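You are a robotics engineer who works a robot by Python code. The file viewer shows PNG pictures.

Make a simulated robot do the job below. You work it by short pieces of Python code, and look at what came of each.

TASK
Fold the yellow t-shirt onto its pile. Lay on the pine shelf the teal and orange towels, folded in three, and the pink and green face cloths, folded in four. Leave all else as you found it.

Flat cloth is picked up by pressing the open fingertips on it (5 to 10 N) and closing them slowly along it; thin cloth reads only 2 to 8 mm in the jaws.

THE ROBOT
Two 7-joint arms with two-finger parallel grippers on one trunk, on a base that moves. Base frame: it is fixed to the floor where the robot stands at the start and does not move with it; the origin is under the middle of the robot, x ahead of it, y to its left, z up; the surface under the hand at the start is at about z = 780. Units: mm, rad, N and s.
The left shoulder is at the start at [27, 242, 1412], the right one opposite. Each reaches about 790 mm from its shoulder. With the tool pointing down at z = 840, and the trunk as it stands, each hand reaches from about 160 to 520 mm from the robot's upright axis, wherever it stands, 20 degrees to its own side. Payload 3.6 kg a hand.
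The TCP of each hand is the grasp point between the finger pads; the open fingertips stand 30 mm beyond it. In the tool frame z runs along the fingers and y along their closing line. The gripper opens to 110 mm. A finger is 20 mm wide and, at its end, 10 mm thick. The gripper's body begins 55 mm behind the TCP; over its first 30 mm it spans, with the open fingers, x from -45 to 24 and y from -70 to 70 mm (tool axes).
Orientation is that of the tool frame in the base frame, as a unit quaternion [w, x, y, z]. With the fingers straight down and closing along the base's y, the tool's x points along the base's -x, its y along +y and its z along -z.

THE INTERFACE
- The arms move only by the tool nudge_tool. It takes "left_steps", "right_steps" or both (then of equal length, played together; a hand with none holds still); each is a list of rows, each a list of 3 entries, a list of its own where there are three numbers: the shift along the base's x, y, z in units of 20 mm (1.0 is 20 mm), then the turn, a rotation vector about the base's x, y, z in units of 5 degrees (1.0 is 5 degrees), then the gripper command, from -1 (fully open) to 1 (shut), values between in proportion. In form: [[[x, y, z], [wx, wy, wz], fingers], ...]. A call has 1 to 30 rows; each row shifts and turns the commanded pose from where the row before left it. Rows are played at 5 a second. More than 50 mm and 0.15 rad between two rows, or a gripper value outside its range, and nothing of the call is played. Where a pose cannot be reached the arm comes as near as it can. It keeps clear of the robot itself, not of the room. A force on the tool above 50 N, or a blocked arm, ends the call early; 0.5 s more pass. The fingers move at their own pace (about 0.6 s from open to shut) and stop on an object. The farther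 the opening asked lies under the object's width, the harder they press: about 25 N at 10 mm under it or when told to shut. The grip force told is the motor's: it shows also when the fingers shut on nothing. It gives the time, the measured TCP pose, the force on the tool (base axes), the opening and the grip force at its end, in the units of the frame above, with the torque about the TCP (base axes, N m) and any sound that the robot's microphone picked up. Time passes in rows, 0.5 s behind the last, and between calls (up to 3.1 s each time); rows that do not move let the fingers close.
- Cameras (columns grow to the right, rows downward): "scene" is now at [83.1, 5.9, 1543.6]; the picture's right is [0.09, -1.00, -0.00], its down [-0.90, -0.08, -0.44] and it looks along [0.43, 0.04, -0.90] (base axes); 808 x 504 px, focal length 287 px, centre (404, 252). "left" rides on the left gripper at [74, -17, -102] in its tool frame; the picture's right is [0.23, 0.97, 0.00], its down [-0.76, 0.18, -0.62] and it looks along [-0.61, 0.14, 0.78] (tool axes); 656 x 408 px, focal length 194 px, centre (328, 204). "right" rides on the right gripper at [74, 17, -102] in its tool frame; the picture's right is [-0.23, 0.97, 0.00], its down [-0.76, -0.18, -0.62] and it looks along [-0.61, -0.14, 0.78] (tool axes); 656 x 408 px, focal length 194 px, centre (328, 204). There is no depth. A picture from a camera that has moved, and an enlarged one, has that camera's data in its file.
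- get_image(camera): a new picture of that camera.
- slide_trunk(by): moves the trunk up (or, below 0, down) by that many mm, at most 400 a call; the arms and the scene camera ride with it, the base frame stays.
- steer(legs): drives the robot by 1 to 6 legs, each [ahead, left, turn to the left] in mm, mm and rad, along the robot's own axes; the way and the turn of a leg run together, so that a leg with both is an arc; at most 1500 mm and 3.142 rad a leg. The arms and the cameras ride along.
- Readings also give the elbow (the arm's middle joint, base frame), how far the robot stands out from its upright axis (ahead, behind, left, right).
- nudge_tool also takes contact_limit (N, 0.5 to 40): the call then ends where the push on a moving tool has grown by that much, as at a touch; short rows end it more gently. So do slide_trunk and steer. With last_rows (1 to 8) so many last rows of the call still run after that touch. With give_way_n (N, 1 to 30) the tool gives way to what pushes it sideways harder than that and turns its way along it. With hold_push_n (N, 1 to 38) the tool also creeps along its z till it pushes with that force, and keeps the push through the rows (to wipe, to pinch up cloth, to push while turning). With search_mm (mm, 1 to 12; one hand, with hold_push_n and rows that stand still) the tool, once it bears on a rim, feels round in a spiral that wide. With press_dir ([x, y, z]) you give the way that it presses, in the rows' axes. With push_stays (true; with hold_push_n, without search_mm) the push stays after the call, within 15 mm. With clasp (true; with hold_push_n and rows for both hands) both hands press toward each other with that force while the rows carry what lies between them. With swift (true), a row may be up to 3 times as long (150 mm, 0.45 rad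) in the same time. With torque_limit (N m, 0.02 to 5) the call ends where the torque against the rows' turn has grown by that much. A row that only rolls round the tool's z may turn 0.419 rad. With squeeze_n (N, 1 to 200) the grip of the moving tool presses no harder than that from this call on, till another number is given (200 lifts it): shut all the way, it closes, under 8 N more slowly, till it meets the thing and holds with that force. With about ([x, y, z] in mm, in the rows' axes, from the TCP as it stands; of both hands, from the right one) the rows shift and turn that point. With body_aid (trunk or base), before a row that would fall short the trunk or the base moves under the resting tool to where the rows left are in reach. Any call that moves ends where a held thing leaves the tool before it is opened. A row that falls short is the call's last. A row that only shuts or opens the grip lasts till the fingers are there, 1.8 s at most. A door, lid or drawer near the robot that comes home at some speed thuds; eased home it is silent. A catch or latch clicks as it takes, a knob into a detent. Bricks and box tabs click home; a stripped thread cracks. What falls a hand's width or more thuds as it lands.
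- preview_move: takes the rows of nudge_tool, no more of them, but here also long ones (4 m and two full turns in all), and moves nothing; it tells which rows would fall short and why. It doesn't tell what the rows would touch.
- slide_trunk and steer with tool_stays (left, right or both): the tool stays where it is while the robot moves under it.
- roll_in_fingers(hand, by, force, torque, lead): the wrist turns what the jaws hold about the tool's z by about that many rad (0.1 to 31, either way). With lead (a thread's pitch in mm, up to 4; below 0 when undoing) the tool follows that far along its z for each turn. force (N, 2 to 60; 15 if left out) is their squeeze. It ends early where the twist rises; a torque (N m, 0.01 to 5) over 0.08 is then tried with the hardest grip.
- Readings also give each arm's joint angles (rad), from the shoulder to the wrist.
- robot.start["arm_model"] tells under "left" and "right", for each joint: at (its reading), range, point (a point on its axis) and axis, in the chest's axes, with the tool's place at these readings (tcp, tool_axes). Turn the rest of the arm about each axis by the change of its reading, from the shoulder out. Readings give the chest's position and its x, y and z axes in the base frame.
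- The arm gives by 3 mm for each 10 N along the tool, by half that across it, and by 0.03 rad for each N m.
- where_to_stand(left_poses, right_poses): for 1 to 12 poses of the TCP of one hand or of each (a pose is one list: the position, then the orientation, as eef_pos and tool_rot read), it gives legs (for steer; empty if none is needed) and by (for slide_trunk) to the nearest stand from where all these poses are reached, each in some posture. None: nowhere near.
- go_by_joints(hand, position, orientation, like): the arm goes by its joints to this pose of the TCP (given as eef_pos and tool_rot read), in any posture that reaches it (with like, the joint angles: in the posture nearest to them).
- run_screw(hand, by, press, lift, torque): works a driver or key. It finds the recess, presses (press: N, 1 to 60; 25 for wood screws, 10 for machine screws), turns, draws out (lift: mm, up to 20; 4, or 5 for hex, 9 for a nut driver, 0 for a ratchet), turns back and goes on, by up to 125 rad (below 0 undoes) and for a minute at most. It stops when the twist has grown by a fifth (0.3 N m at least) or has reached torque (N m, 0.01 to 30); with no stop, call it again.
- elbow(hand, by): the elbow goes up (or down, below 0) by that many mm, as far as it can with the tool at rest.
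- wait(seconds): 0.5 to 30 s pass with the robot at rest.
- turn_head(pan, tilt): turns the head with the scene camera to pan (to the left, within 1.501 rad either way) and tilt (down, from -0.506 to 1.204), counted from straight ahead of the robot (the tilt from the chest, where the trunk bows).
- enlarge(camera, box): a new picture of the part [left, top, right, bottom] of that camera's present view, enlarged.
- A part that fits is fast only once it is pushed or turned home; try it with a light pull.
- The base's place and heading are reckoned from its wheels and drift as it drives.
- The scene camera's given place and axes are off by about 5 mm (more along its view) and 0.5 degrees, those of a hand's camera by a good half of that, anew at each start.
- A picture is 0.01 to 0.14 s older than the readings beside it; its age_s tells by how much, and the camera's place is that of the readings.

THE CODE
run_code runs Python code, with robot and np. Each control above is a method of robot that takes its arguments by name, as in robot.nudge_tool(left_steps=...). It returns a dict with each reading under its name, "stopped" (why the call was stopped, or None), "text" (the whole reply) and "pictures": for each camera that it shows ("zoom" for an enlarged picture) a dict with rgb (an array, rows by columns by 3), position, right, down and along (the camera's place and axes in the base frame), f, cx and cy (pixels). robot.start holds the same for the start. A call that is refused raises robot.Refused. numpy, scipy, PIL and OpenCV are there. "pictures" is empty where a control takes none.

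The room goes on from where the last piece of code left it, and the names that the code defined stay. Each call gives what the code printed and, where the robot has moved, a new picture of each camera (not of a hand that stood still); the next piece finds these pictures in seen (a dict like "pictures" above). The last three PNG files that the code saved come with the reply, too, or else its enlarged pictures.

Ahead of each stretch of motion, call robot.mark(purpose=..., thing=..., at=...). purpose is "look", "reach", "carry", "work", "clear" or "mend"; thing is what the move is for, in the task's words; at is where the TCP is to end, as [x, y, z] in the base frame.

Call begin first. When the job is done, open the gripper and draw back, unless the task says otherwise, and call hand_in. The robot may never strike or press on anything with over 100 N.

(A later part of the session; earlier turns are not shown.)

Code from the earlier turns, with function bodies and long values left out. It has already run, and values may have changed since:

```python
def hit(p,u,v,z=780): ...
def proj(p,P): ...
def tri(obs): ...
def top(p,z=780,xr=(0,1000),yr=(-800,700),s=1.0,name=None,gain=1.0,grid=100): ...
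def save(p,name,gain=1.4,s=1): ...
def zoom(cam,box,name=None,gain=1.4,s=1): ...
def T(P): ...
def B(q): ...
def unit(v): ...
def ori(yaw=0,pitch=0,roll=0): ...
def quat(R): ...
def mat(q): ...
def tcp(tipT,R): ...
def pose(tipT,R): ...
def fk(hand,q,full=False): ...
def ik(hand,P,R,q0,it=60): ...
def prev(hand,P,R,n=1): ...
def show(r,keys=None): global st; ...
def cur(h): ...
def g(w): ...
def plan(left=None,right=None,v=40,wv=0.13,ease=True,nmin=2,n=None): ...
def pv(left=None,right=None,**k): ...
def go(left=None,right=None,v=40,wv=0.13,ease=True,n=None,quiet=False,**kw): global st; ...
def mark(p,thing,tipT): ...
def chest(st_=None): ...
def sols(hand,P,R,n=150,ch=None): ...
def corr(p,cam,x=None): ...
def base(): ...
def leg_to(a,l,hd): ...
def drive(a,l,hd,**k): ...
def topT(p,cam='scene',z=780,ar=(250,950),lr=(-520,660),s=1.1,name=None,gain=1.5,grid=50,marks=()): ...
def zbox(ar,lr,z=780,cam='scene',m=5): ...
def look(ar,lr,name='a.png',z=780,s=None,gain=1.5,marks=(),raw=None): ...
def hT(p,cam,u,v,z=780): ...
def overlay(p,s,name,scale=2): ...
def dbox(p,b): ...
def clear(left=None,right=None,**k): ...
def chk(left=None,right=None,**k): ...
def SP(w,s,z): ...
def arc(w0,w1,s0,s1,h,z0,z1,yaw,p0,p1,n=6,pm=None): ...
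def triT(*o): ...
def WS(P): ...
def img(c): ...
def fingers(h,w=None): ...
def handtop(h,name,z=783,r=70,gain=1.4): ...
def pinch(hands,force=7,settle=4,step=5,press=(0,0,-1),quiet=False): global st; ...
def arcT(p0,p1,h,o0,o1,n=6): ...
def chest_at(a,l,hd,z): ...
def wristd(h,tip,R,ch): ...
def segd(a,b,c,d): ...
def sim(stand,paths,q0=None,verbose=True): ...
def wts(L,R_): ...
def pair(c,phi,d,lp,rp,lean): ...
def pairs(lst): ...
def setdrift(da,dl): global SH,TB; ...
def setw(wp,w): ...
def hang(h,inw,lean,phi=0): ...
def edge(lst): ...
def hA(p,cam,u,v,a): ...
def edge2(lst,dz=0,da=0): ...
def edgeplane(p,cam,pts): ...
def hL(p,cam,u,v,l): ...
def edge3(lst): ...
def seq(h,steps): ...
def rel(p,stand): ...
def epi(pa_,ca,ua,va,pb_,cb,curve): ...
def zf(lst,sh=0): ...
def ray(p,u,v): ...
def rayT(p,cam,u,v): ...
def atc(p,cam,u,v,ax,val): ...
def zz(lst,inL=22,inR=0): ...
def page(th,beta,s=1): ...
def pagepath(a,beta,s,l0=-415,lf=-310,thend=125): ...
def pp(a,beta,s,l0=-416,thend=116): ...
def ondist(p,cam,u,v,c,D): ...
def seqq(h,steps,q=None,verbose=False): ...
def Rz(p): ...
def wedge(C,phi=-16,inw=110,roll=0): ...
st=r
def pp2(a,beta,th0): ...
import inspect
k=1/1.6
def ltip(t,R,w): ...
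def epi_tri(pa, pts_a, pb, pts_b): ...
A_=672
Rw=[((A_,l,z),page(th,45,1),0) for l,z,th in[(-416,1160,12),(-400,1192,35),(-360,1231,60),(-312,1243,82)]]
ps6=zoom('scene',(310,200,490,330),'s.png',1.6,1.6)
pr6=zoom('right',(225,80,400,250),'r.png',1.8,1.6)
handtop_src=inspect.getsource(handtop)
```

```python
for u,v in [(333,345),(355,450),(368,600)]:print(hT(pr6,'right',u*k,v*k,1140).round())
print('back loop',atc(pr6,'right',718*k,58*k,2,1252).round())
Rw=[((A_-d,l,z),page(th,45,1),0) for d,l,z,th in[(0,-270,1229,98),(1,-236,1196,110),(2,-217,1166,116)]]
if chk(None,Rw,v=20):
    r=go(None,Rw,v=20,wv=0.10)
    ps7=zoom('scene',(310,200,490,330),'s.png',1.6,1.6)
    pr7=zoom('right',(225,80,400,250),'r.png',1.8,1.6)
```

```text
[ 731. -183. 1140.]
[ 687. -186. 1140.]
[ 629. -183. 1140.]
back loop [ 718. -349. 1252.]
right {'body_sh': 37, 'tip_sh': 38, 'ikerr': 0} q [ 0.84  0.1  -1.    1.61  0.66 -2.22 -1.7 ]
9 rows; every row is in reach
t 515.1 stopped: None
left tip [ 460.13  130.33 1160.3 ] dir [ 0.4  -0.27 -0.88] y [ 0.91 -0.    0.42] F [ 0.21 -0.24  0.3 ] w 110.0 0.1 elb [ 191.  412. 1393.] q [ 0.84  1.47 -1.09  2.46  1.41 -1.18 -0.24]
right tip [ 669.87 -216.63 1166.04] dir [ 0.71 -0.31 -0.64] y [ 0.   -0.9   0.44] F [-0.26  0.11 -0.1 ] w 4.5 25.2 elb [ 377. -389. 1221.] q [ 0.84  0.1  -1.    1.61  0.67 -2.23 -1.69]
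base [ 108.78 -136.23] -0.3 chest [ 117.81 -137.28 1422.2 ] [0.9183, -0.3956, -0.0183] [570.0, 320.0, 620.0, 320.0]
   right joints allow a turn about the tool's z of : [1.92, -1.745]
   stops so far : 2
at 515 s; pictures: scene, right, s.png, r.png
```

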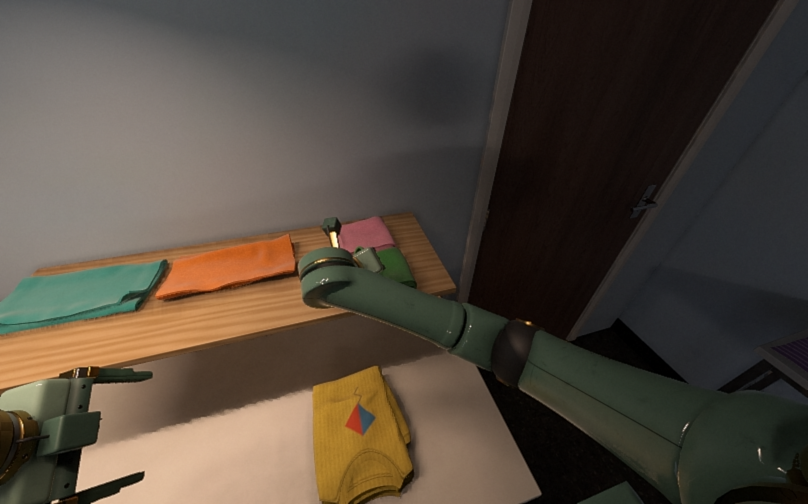

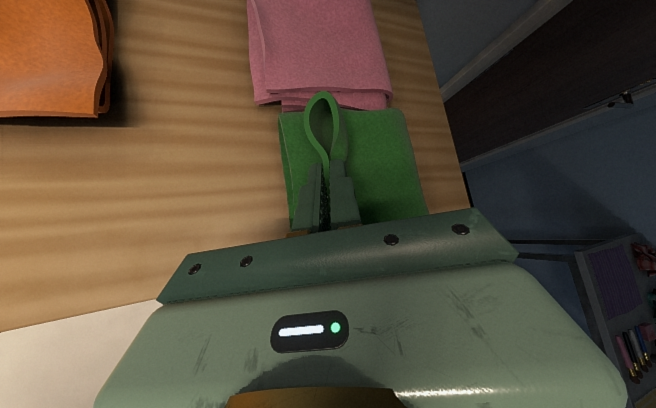

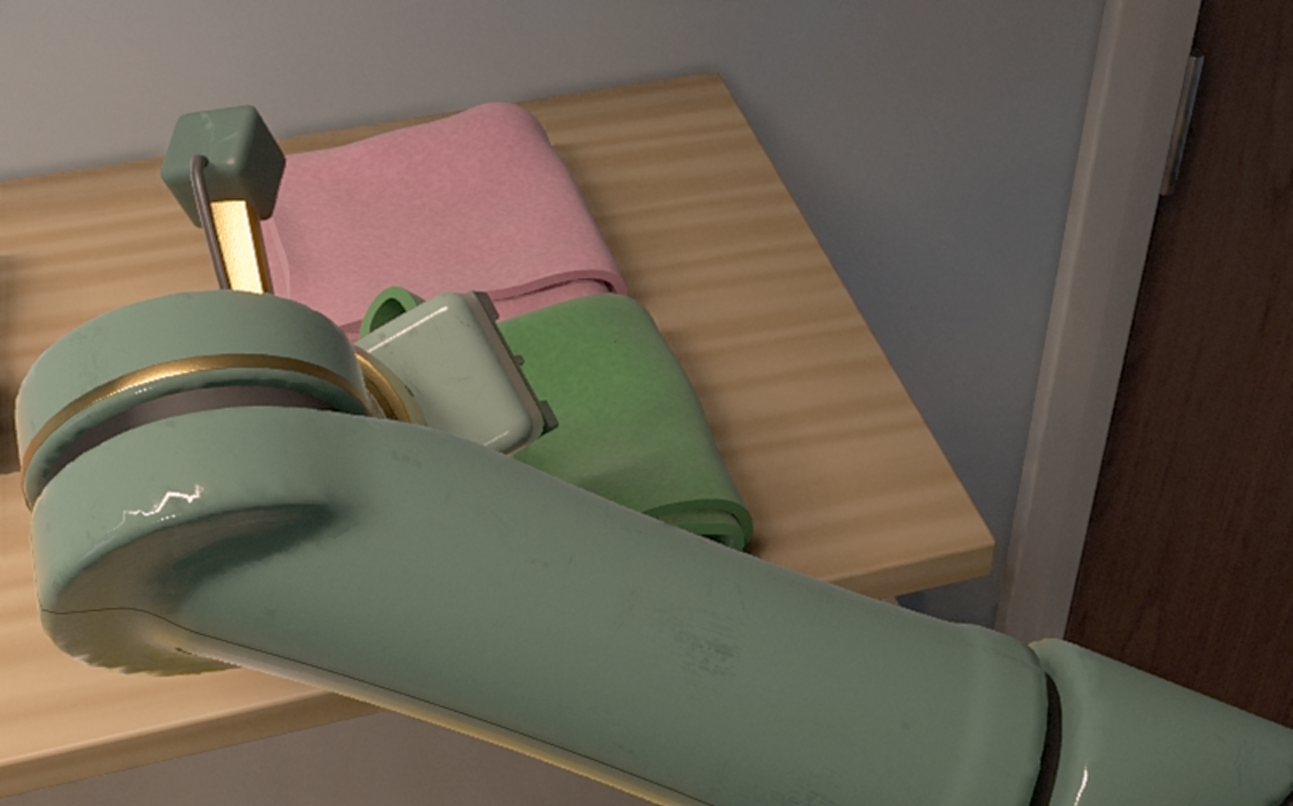

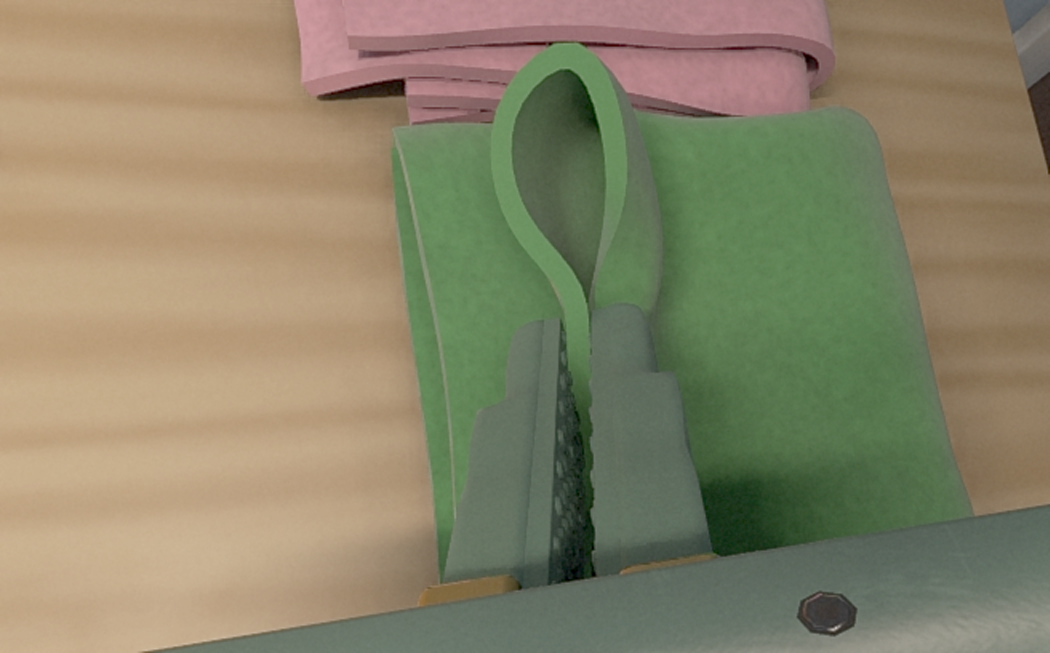

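```python
for n_,(u,v) in dict(gfoldB=(878,140),gfoldM=(935,380),gfoldF=(970,510),pfold=(833,65),plow=(408,105),p3=(302,85),p4=(350,45),gl=(393,150),gl2=(425,440)).items(): print(n_,hT(pr7,'right',u*k,v*k,1147 if 'fold' in n_ or n_=='p4' else 1139).round())
print(triT(('right',pr7,566*k,50*k),('scene',ps7,397*k,290*k)))
for n_,(u,v) in dict(gfoldF=(752,522),gfoldB=(640,303),pfold=(626,290)).items(): print(n_,hT(ps7,'scene',u*k,v*k,1141).round())
```

```text
gfoldB [ 731. -321. 1147.]
gfoldM [ 660. -321. 1147.]
gfoldF [ 623. -323. 1147.]
pfold [ 755. -311. 1147.]
plow [ 745. -191. 1139.]
p3 [ 749. -166. 1139.]
p4 [ 754. -178. 1147.]
gl [ 733. -185. 1139.]
gl2 [ 661. -183. 1139.]
(array([ 726.37, -216.67, 1183.76]), array([0.5, 0.5]))
gfoldF [ 618. -317. 1141.]
gfoldB [ 745. -314. 1141.]
pfold [ 755. -311. 1141.]
at 515 s; pictures: none, as the robot has not moved
```

```python
W1=[((670,-207,1164),page(118,45,1),0)]
W2=[((670,-207,1166),page(118,45,1),21)]
W3=[((669,-190,1171),page(118,45,1),21),((655,-172,1192),page(116,45,1),24),((630,-172,1225),page(108,45,1),30)]
if chk(None,W1+W2+W3,v=14):
    mark('work','green face cloth',W1[0][0])
    go(None,W1,n=2,quiet=True)
    mark('clear','green face cloth',W3[-1][0])
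    go(None,W2,n=3,quiet=True)
    r=go(None,W3,v=14)
    pr8=zoom('right',(240,60,480,260),'r.png',1.8,1.6)
```

```text
right {'body_sh': 35, 'tip_sh': 36, 'ikerr': 0} q [ 0.77 -0.08 -0.84  1.76  0.74 -2.51 -1.61]
9 rows; every row is in reach
t 519.0 stopped: None
left tip [ 460.13  130.33 1160.3 ] dir [ 0.4  -0.27 -0.88] y [ 0.91 -0.    0.42] F [ 0.17 -0.15  0.4 ] w 110.0 0.1 elb [ 191.  412. 1393.] q [ 0.84  1.47 -1.09  2.46  1.41 -1.18 -0.24]
right tip [ 630.24 -172.17 1225.54] dir [ 0.71 -0.22 -0.67] y [-0.   -0.95  0.31] F [-0.35  0.07 -0.2 ] w 30.6 0.0 elb [ 361. -333. 1208.] q [ 0.76 -0.08 -0.83  1.77  0.72 -2.51 -1.62]
base [ 108.78 -136.23] -0.3 chest [ 117.81 -137.28 1422.2 ] [0.9183, -0.3956, -0.0183] [530.0, 320.0, 620.0, 300.0]
   right joints allow a turn about the tool's z of : [1.047, -1.92]
   stops so far : 2
at 519 s; pictures: scene, right, r.png
```

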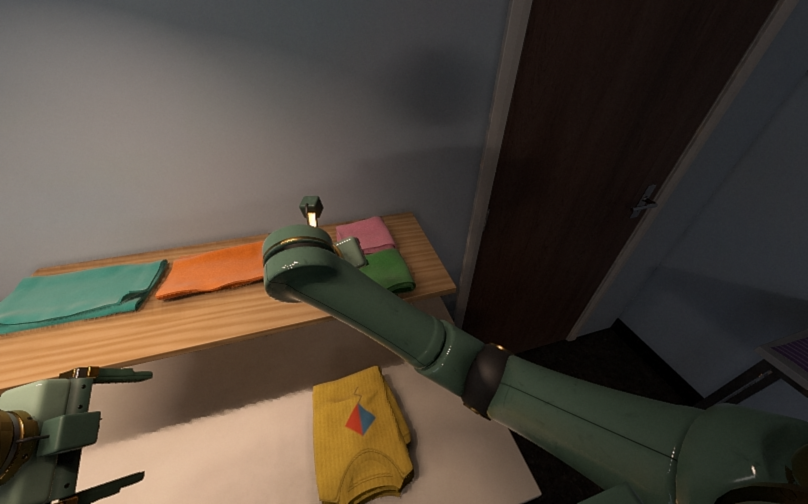

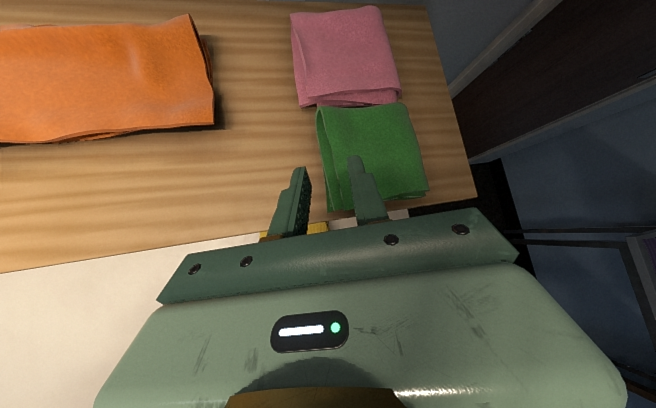

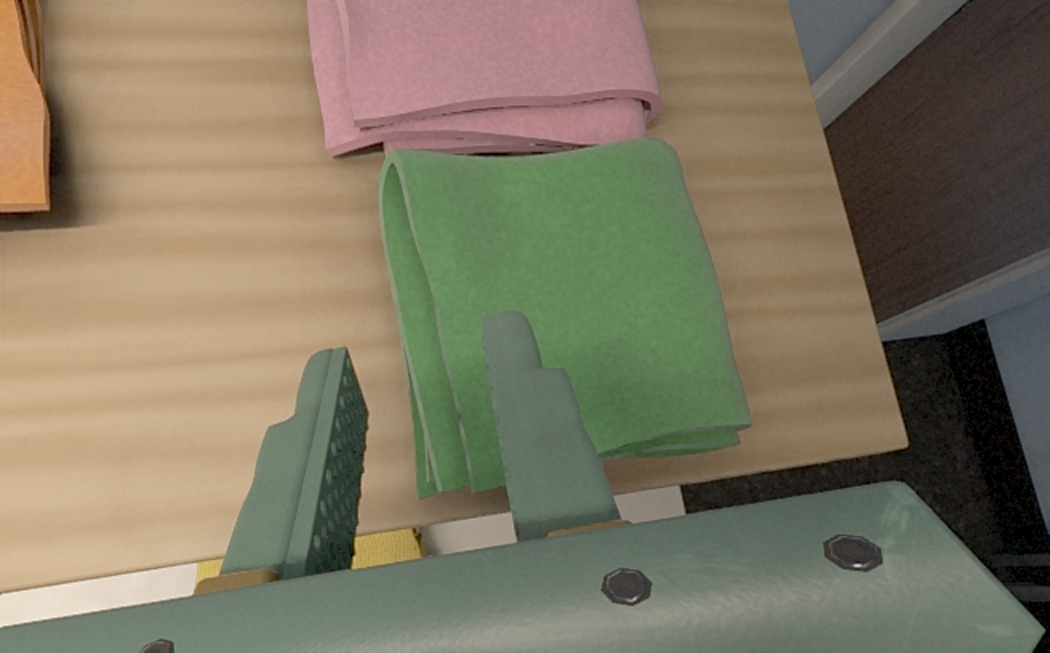

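```python
Rw=[((575,-260,1238),page(85,50,1),60),((470,-400,1190),hang('right',20,35),110)]
if chk(None,Rw,v=40):
    mark('clear','green face cloth',Rw[-1][0])
    r=go(None,Rw,v=40)
    p1=zoom('scene',(310,200,490,330),'s.png',1.5,1.6)
    p2=zoom('scene',(0,200,320,370),'s2.png',1.5,1.6)
    p3=zoom('scene',(250,350,480,504),'s3.png',1.3,1.6)
```

```text
right {'ikerr': -12} q [ 0.08  0.25  0.33  2.51  1.85 -2.58 -0.36]
17 rows; right hand would fall short: row 9, 10, 11, 13 (row 9: joint 4 at its end (1 is at the shoulder); short by 15.0 mm and 0.105 rad; another posture of the arm reaches the last pose; with body_aid the robot looks for a place from which the rows are in reach)
at 519 s; pictures: scene
```

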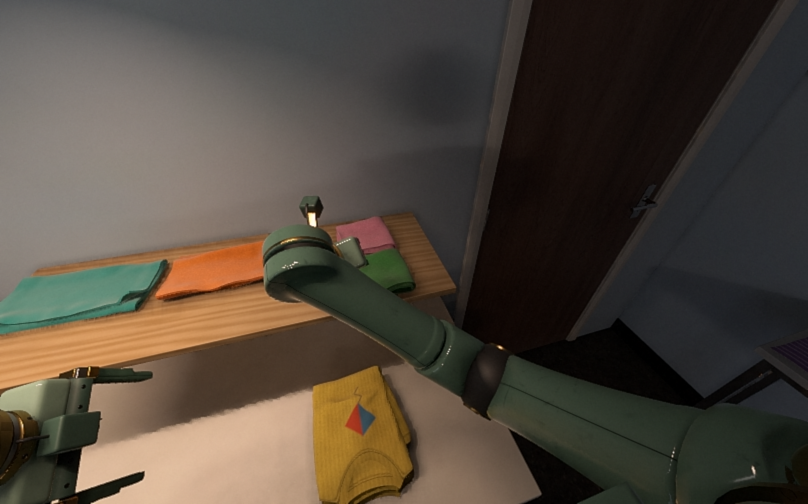

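```python
for Rw in ([((595,-270,1232),page(85,50,1),60),((520,-440,1170),page(55,55,1),110)],
           [((595,-270,1232),page(85,50,1),60),((530,-450,1160),hang('right',22,50),110)]):
    chk(None,Rw,v=40)
```

```text
right {'ikerr': 0} q [-0.4   0.78  0.23  2.35  1.05 -0.9  -2.17]
10 rows; every row is in reach
right {'ikerr': 0} q [-0.01  0.22  0.46  2.25  1.47 -1.86 -1.22]
17 rows; every row is in reach
at 519 s; pictures: scene
```

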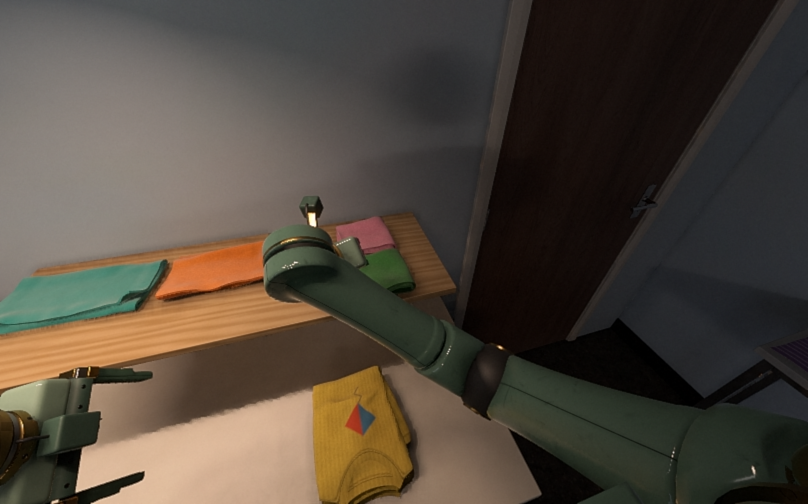

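```python
Rw=[((595,-270,1236),page(85,50,1),60),((520,-440,1180),page(58,55,1),110)]
if chk(None,Rw,v=35):
    mark('clear','green face cloth',Rw[-1][0])
    r=go(None,Rw,v=35)
    p1=zoom('scene',(310,200,490,330),'s.png',1.5,1.6)
    p2=zoom('scene',(0,200,320,370),'s2.png',1.5,1.6)
    p3=zoom('scene',(250,350,480,504),'s3.png',1.3,1.6)
```

```text
right {'ikerr': 0} q [-0.35  0.71  0.25  2.39  1.08 -1.05 -2.18]
11 rows; every row is in reach
t 521.8 stopped: None
left tip [ 459.98  130.16 1160.3 ] dir [ 0.4  -0.27 -0.88] y [ 0.91 -0.    0.42] F [ 0.34 -0.29  0.6 ] w 110.0 0.1 elb [ 191.  412. 1393.] q [ 0.84  1.47 -1.09  2.46  1.42 -1.18 -0.24]
right tip [ 519.4  -440.3  1180.17] dir [ 0.82  0.31 -0.48] y [ 0.   -0.85 -0.53] F [-0.09 -0.04  0.4 ] w 110.0 0.1 elb [  76. -578. 1187.] q [-0.34  0.67  0.27  2.39  1.11 -1.09 -2.22]
base [ 108.78 -136.23] -0.3 chest [ 118.09 -137.7  1421.5 ] [0.9183, -0.3956, -0.0183] [420.0, 320.0, 620.0, 510.0]
   right joints allow a turn about the tool's z of : [5.411, -1.92]
   stops so far : 2
at 522 s; pictures: scene, right, s.png, s2.png, s3.png
```

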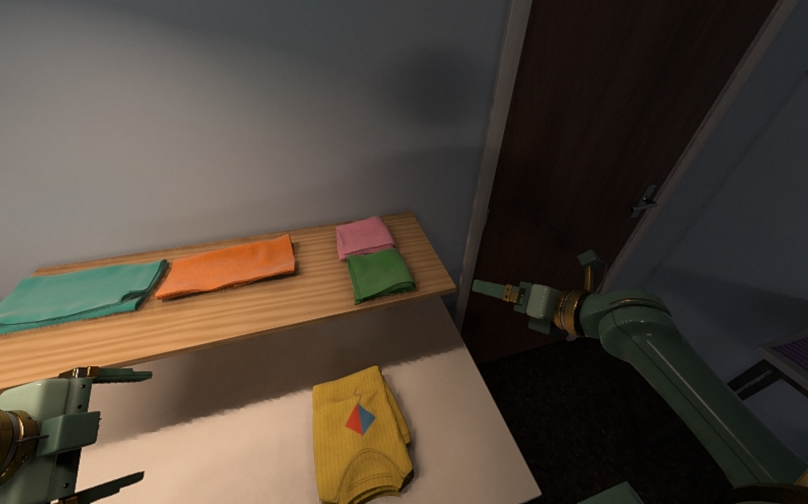

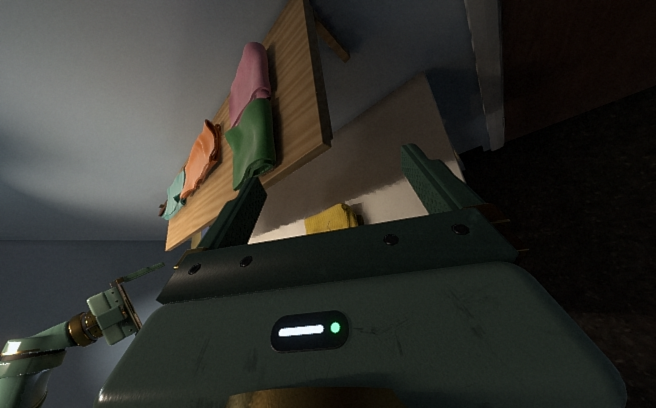

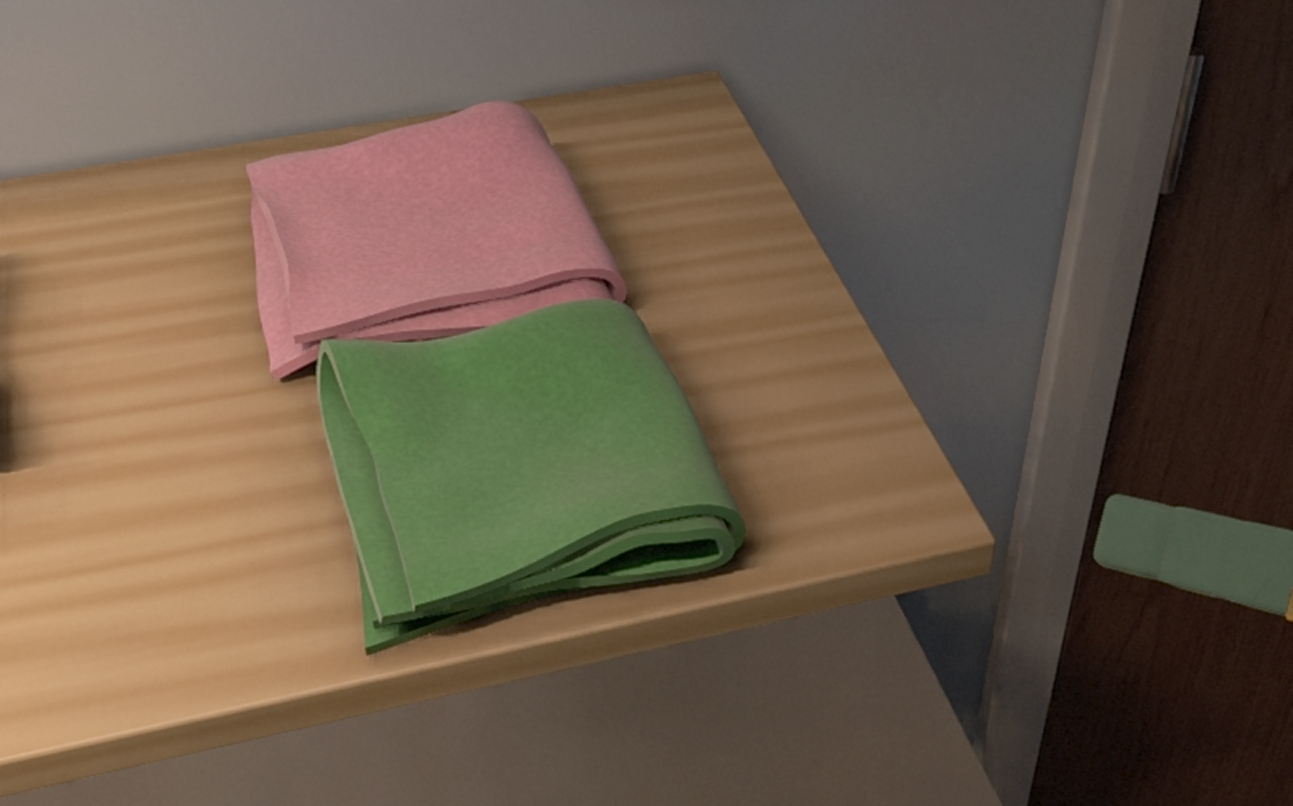

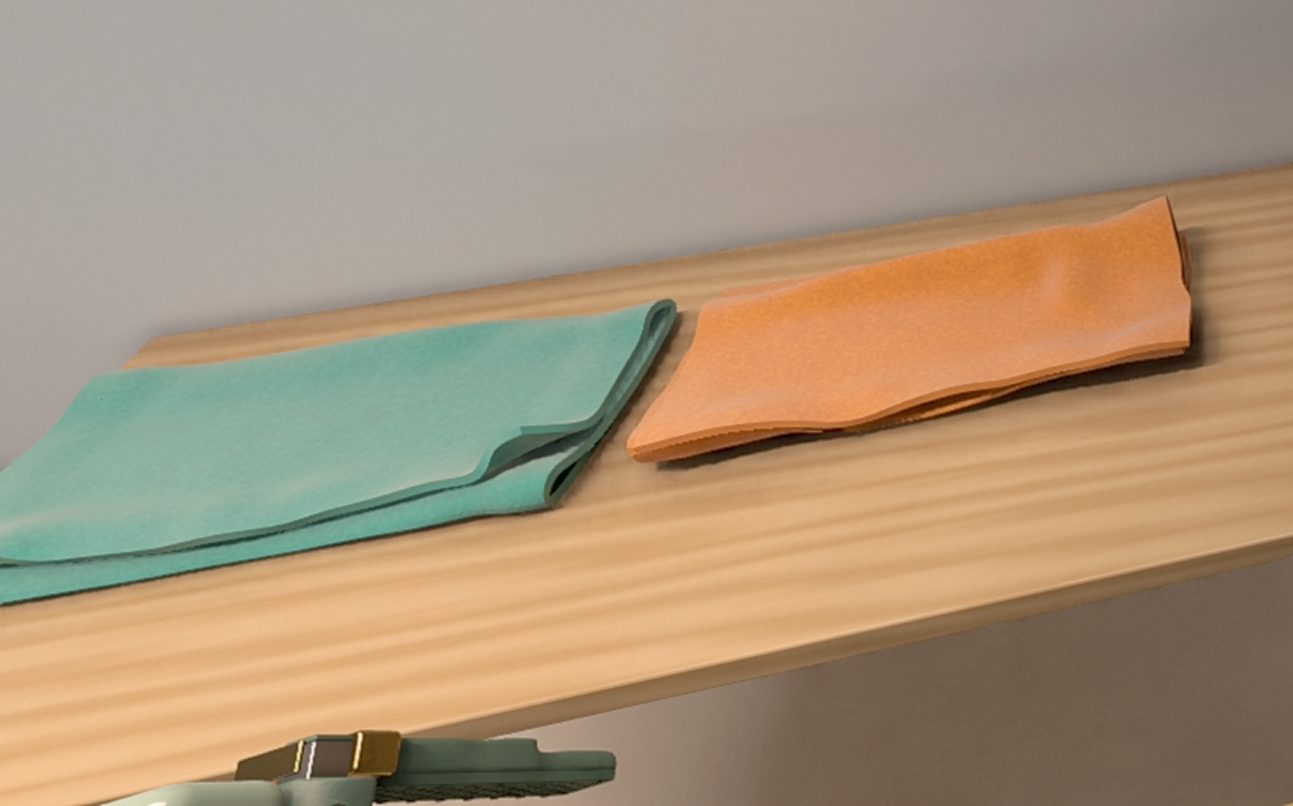

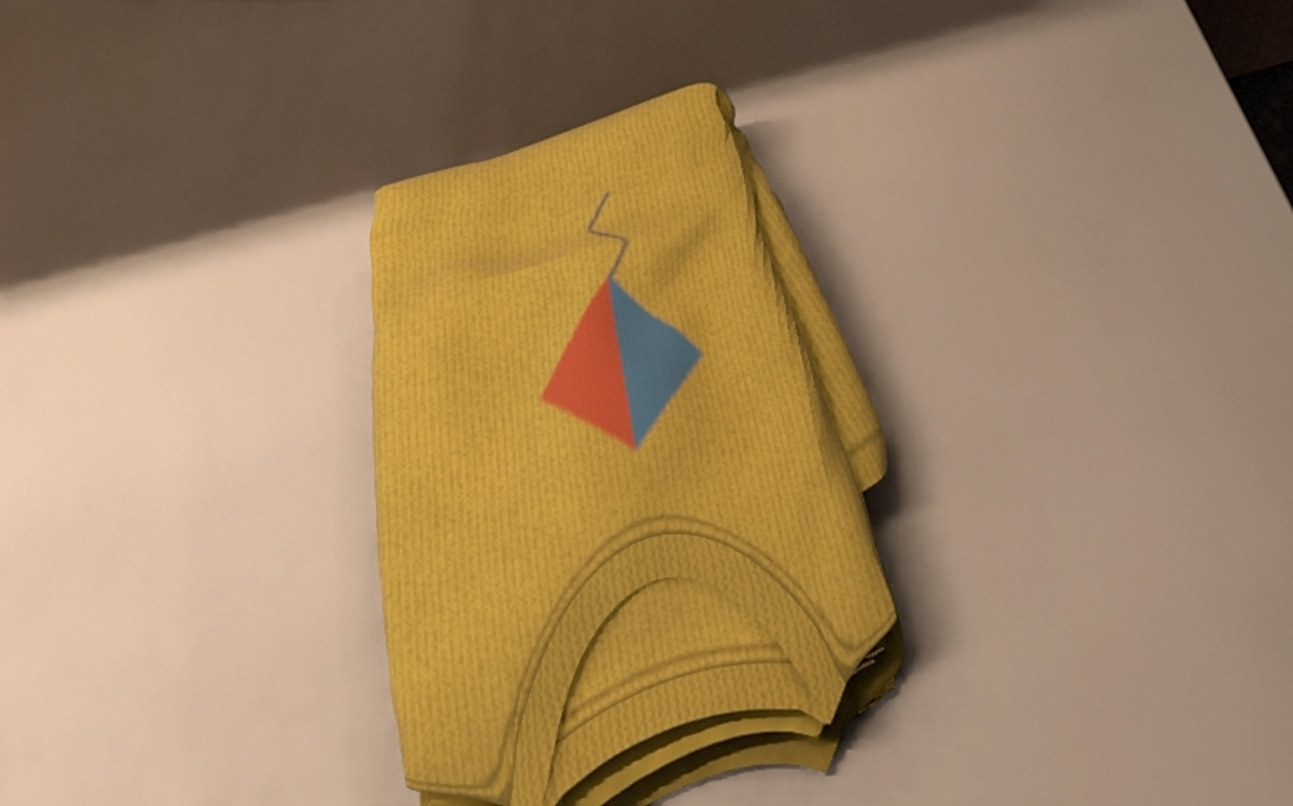

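```python
pl=zoom('left',(170,60,380,220),'l.png',1.4,1.6)
pr9=zoom('right',(140,20,340,240),'r.png',1.8,1.6)
topT(p1,'scene',1140,(580,920),(-420,-130),2.6,'t.png',1.5)
for n_,(u,v) in dict(gFL=(368,654),gFR=(742,548),gBR=(632,305),gBL=(322,345)).items(): print(n_,hT(p1,'scene',u*k,v*k,1132 if n_[1]=='F' else 1148).round())
```

```text
gFL [ 606. -181. 1132.]
gFR [ 615. -313. 1132.]
gBR [ 736. -308. 1148.]
gBL [ 747. -189. 1148.]
at 522 s; pictures: l.png, r.png, t.png
```

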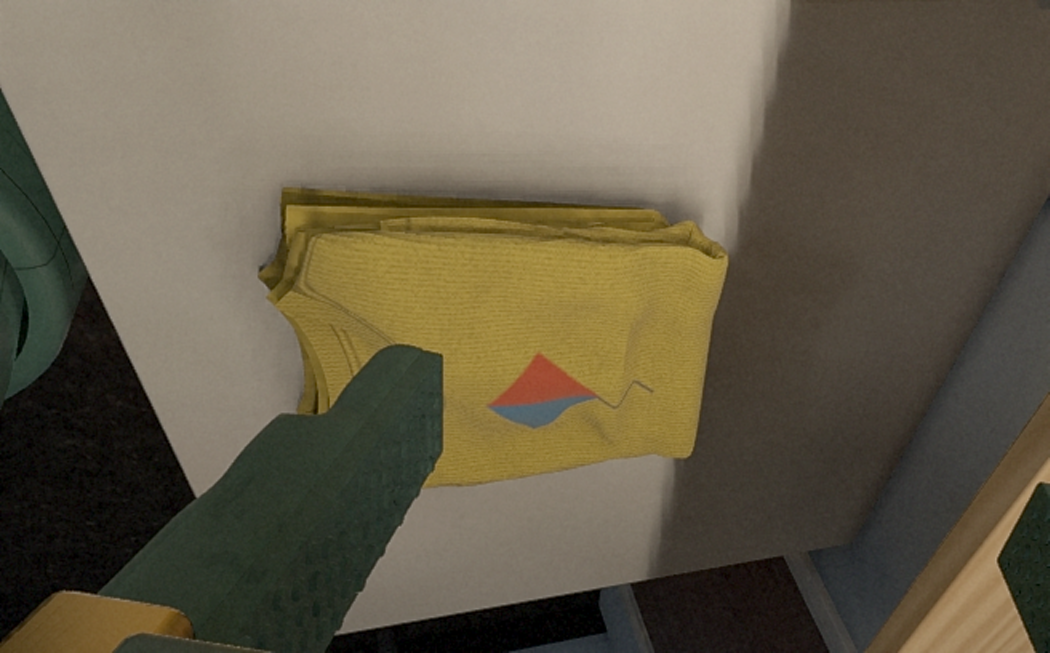

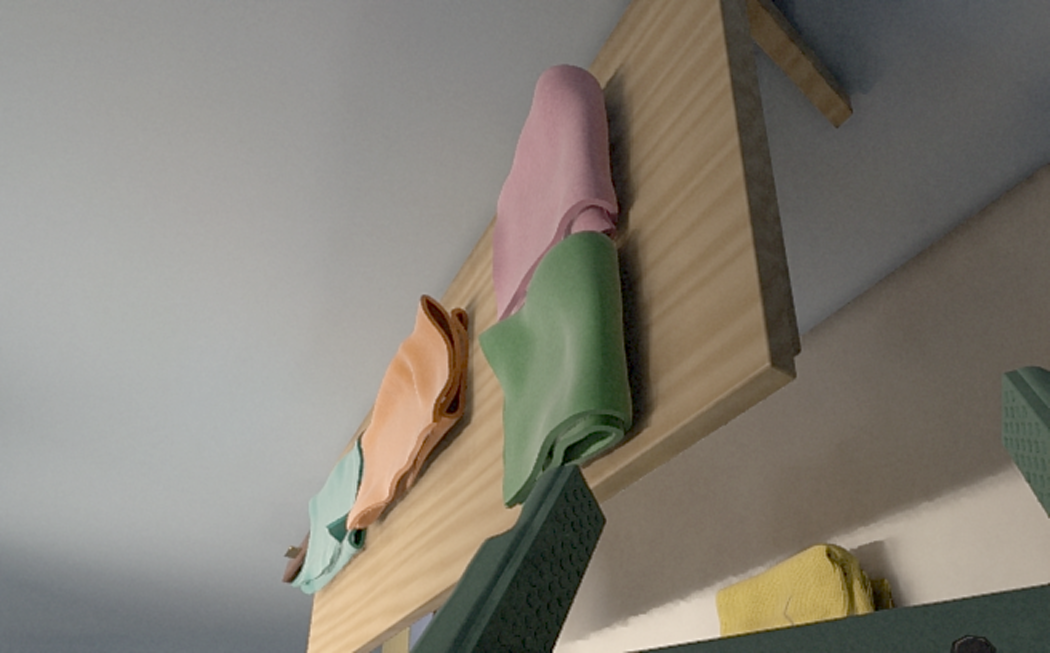

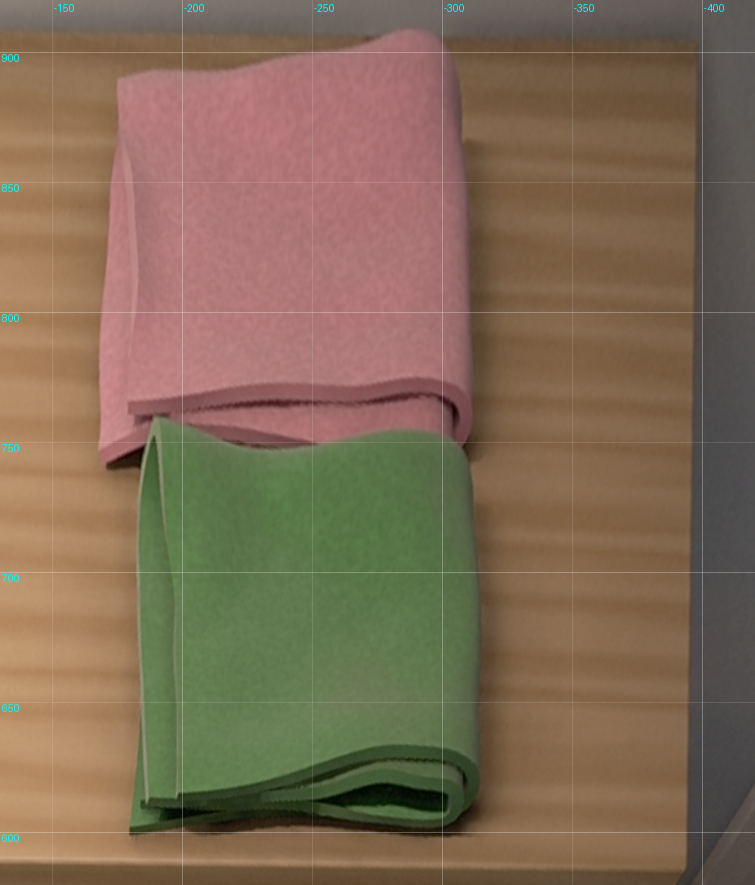

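Request:
hand_in()

```text
Handed in.
```

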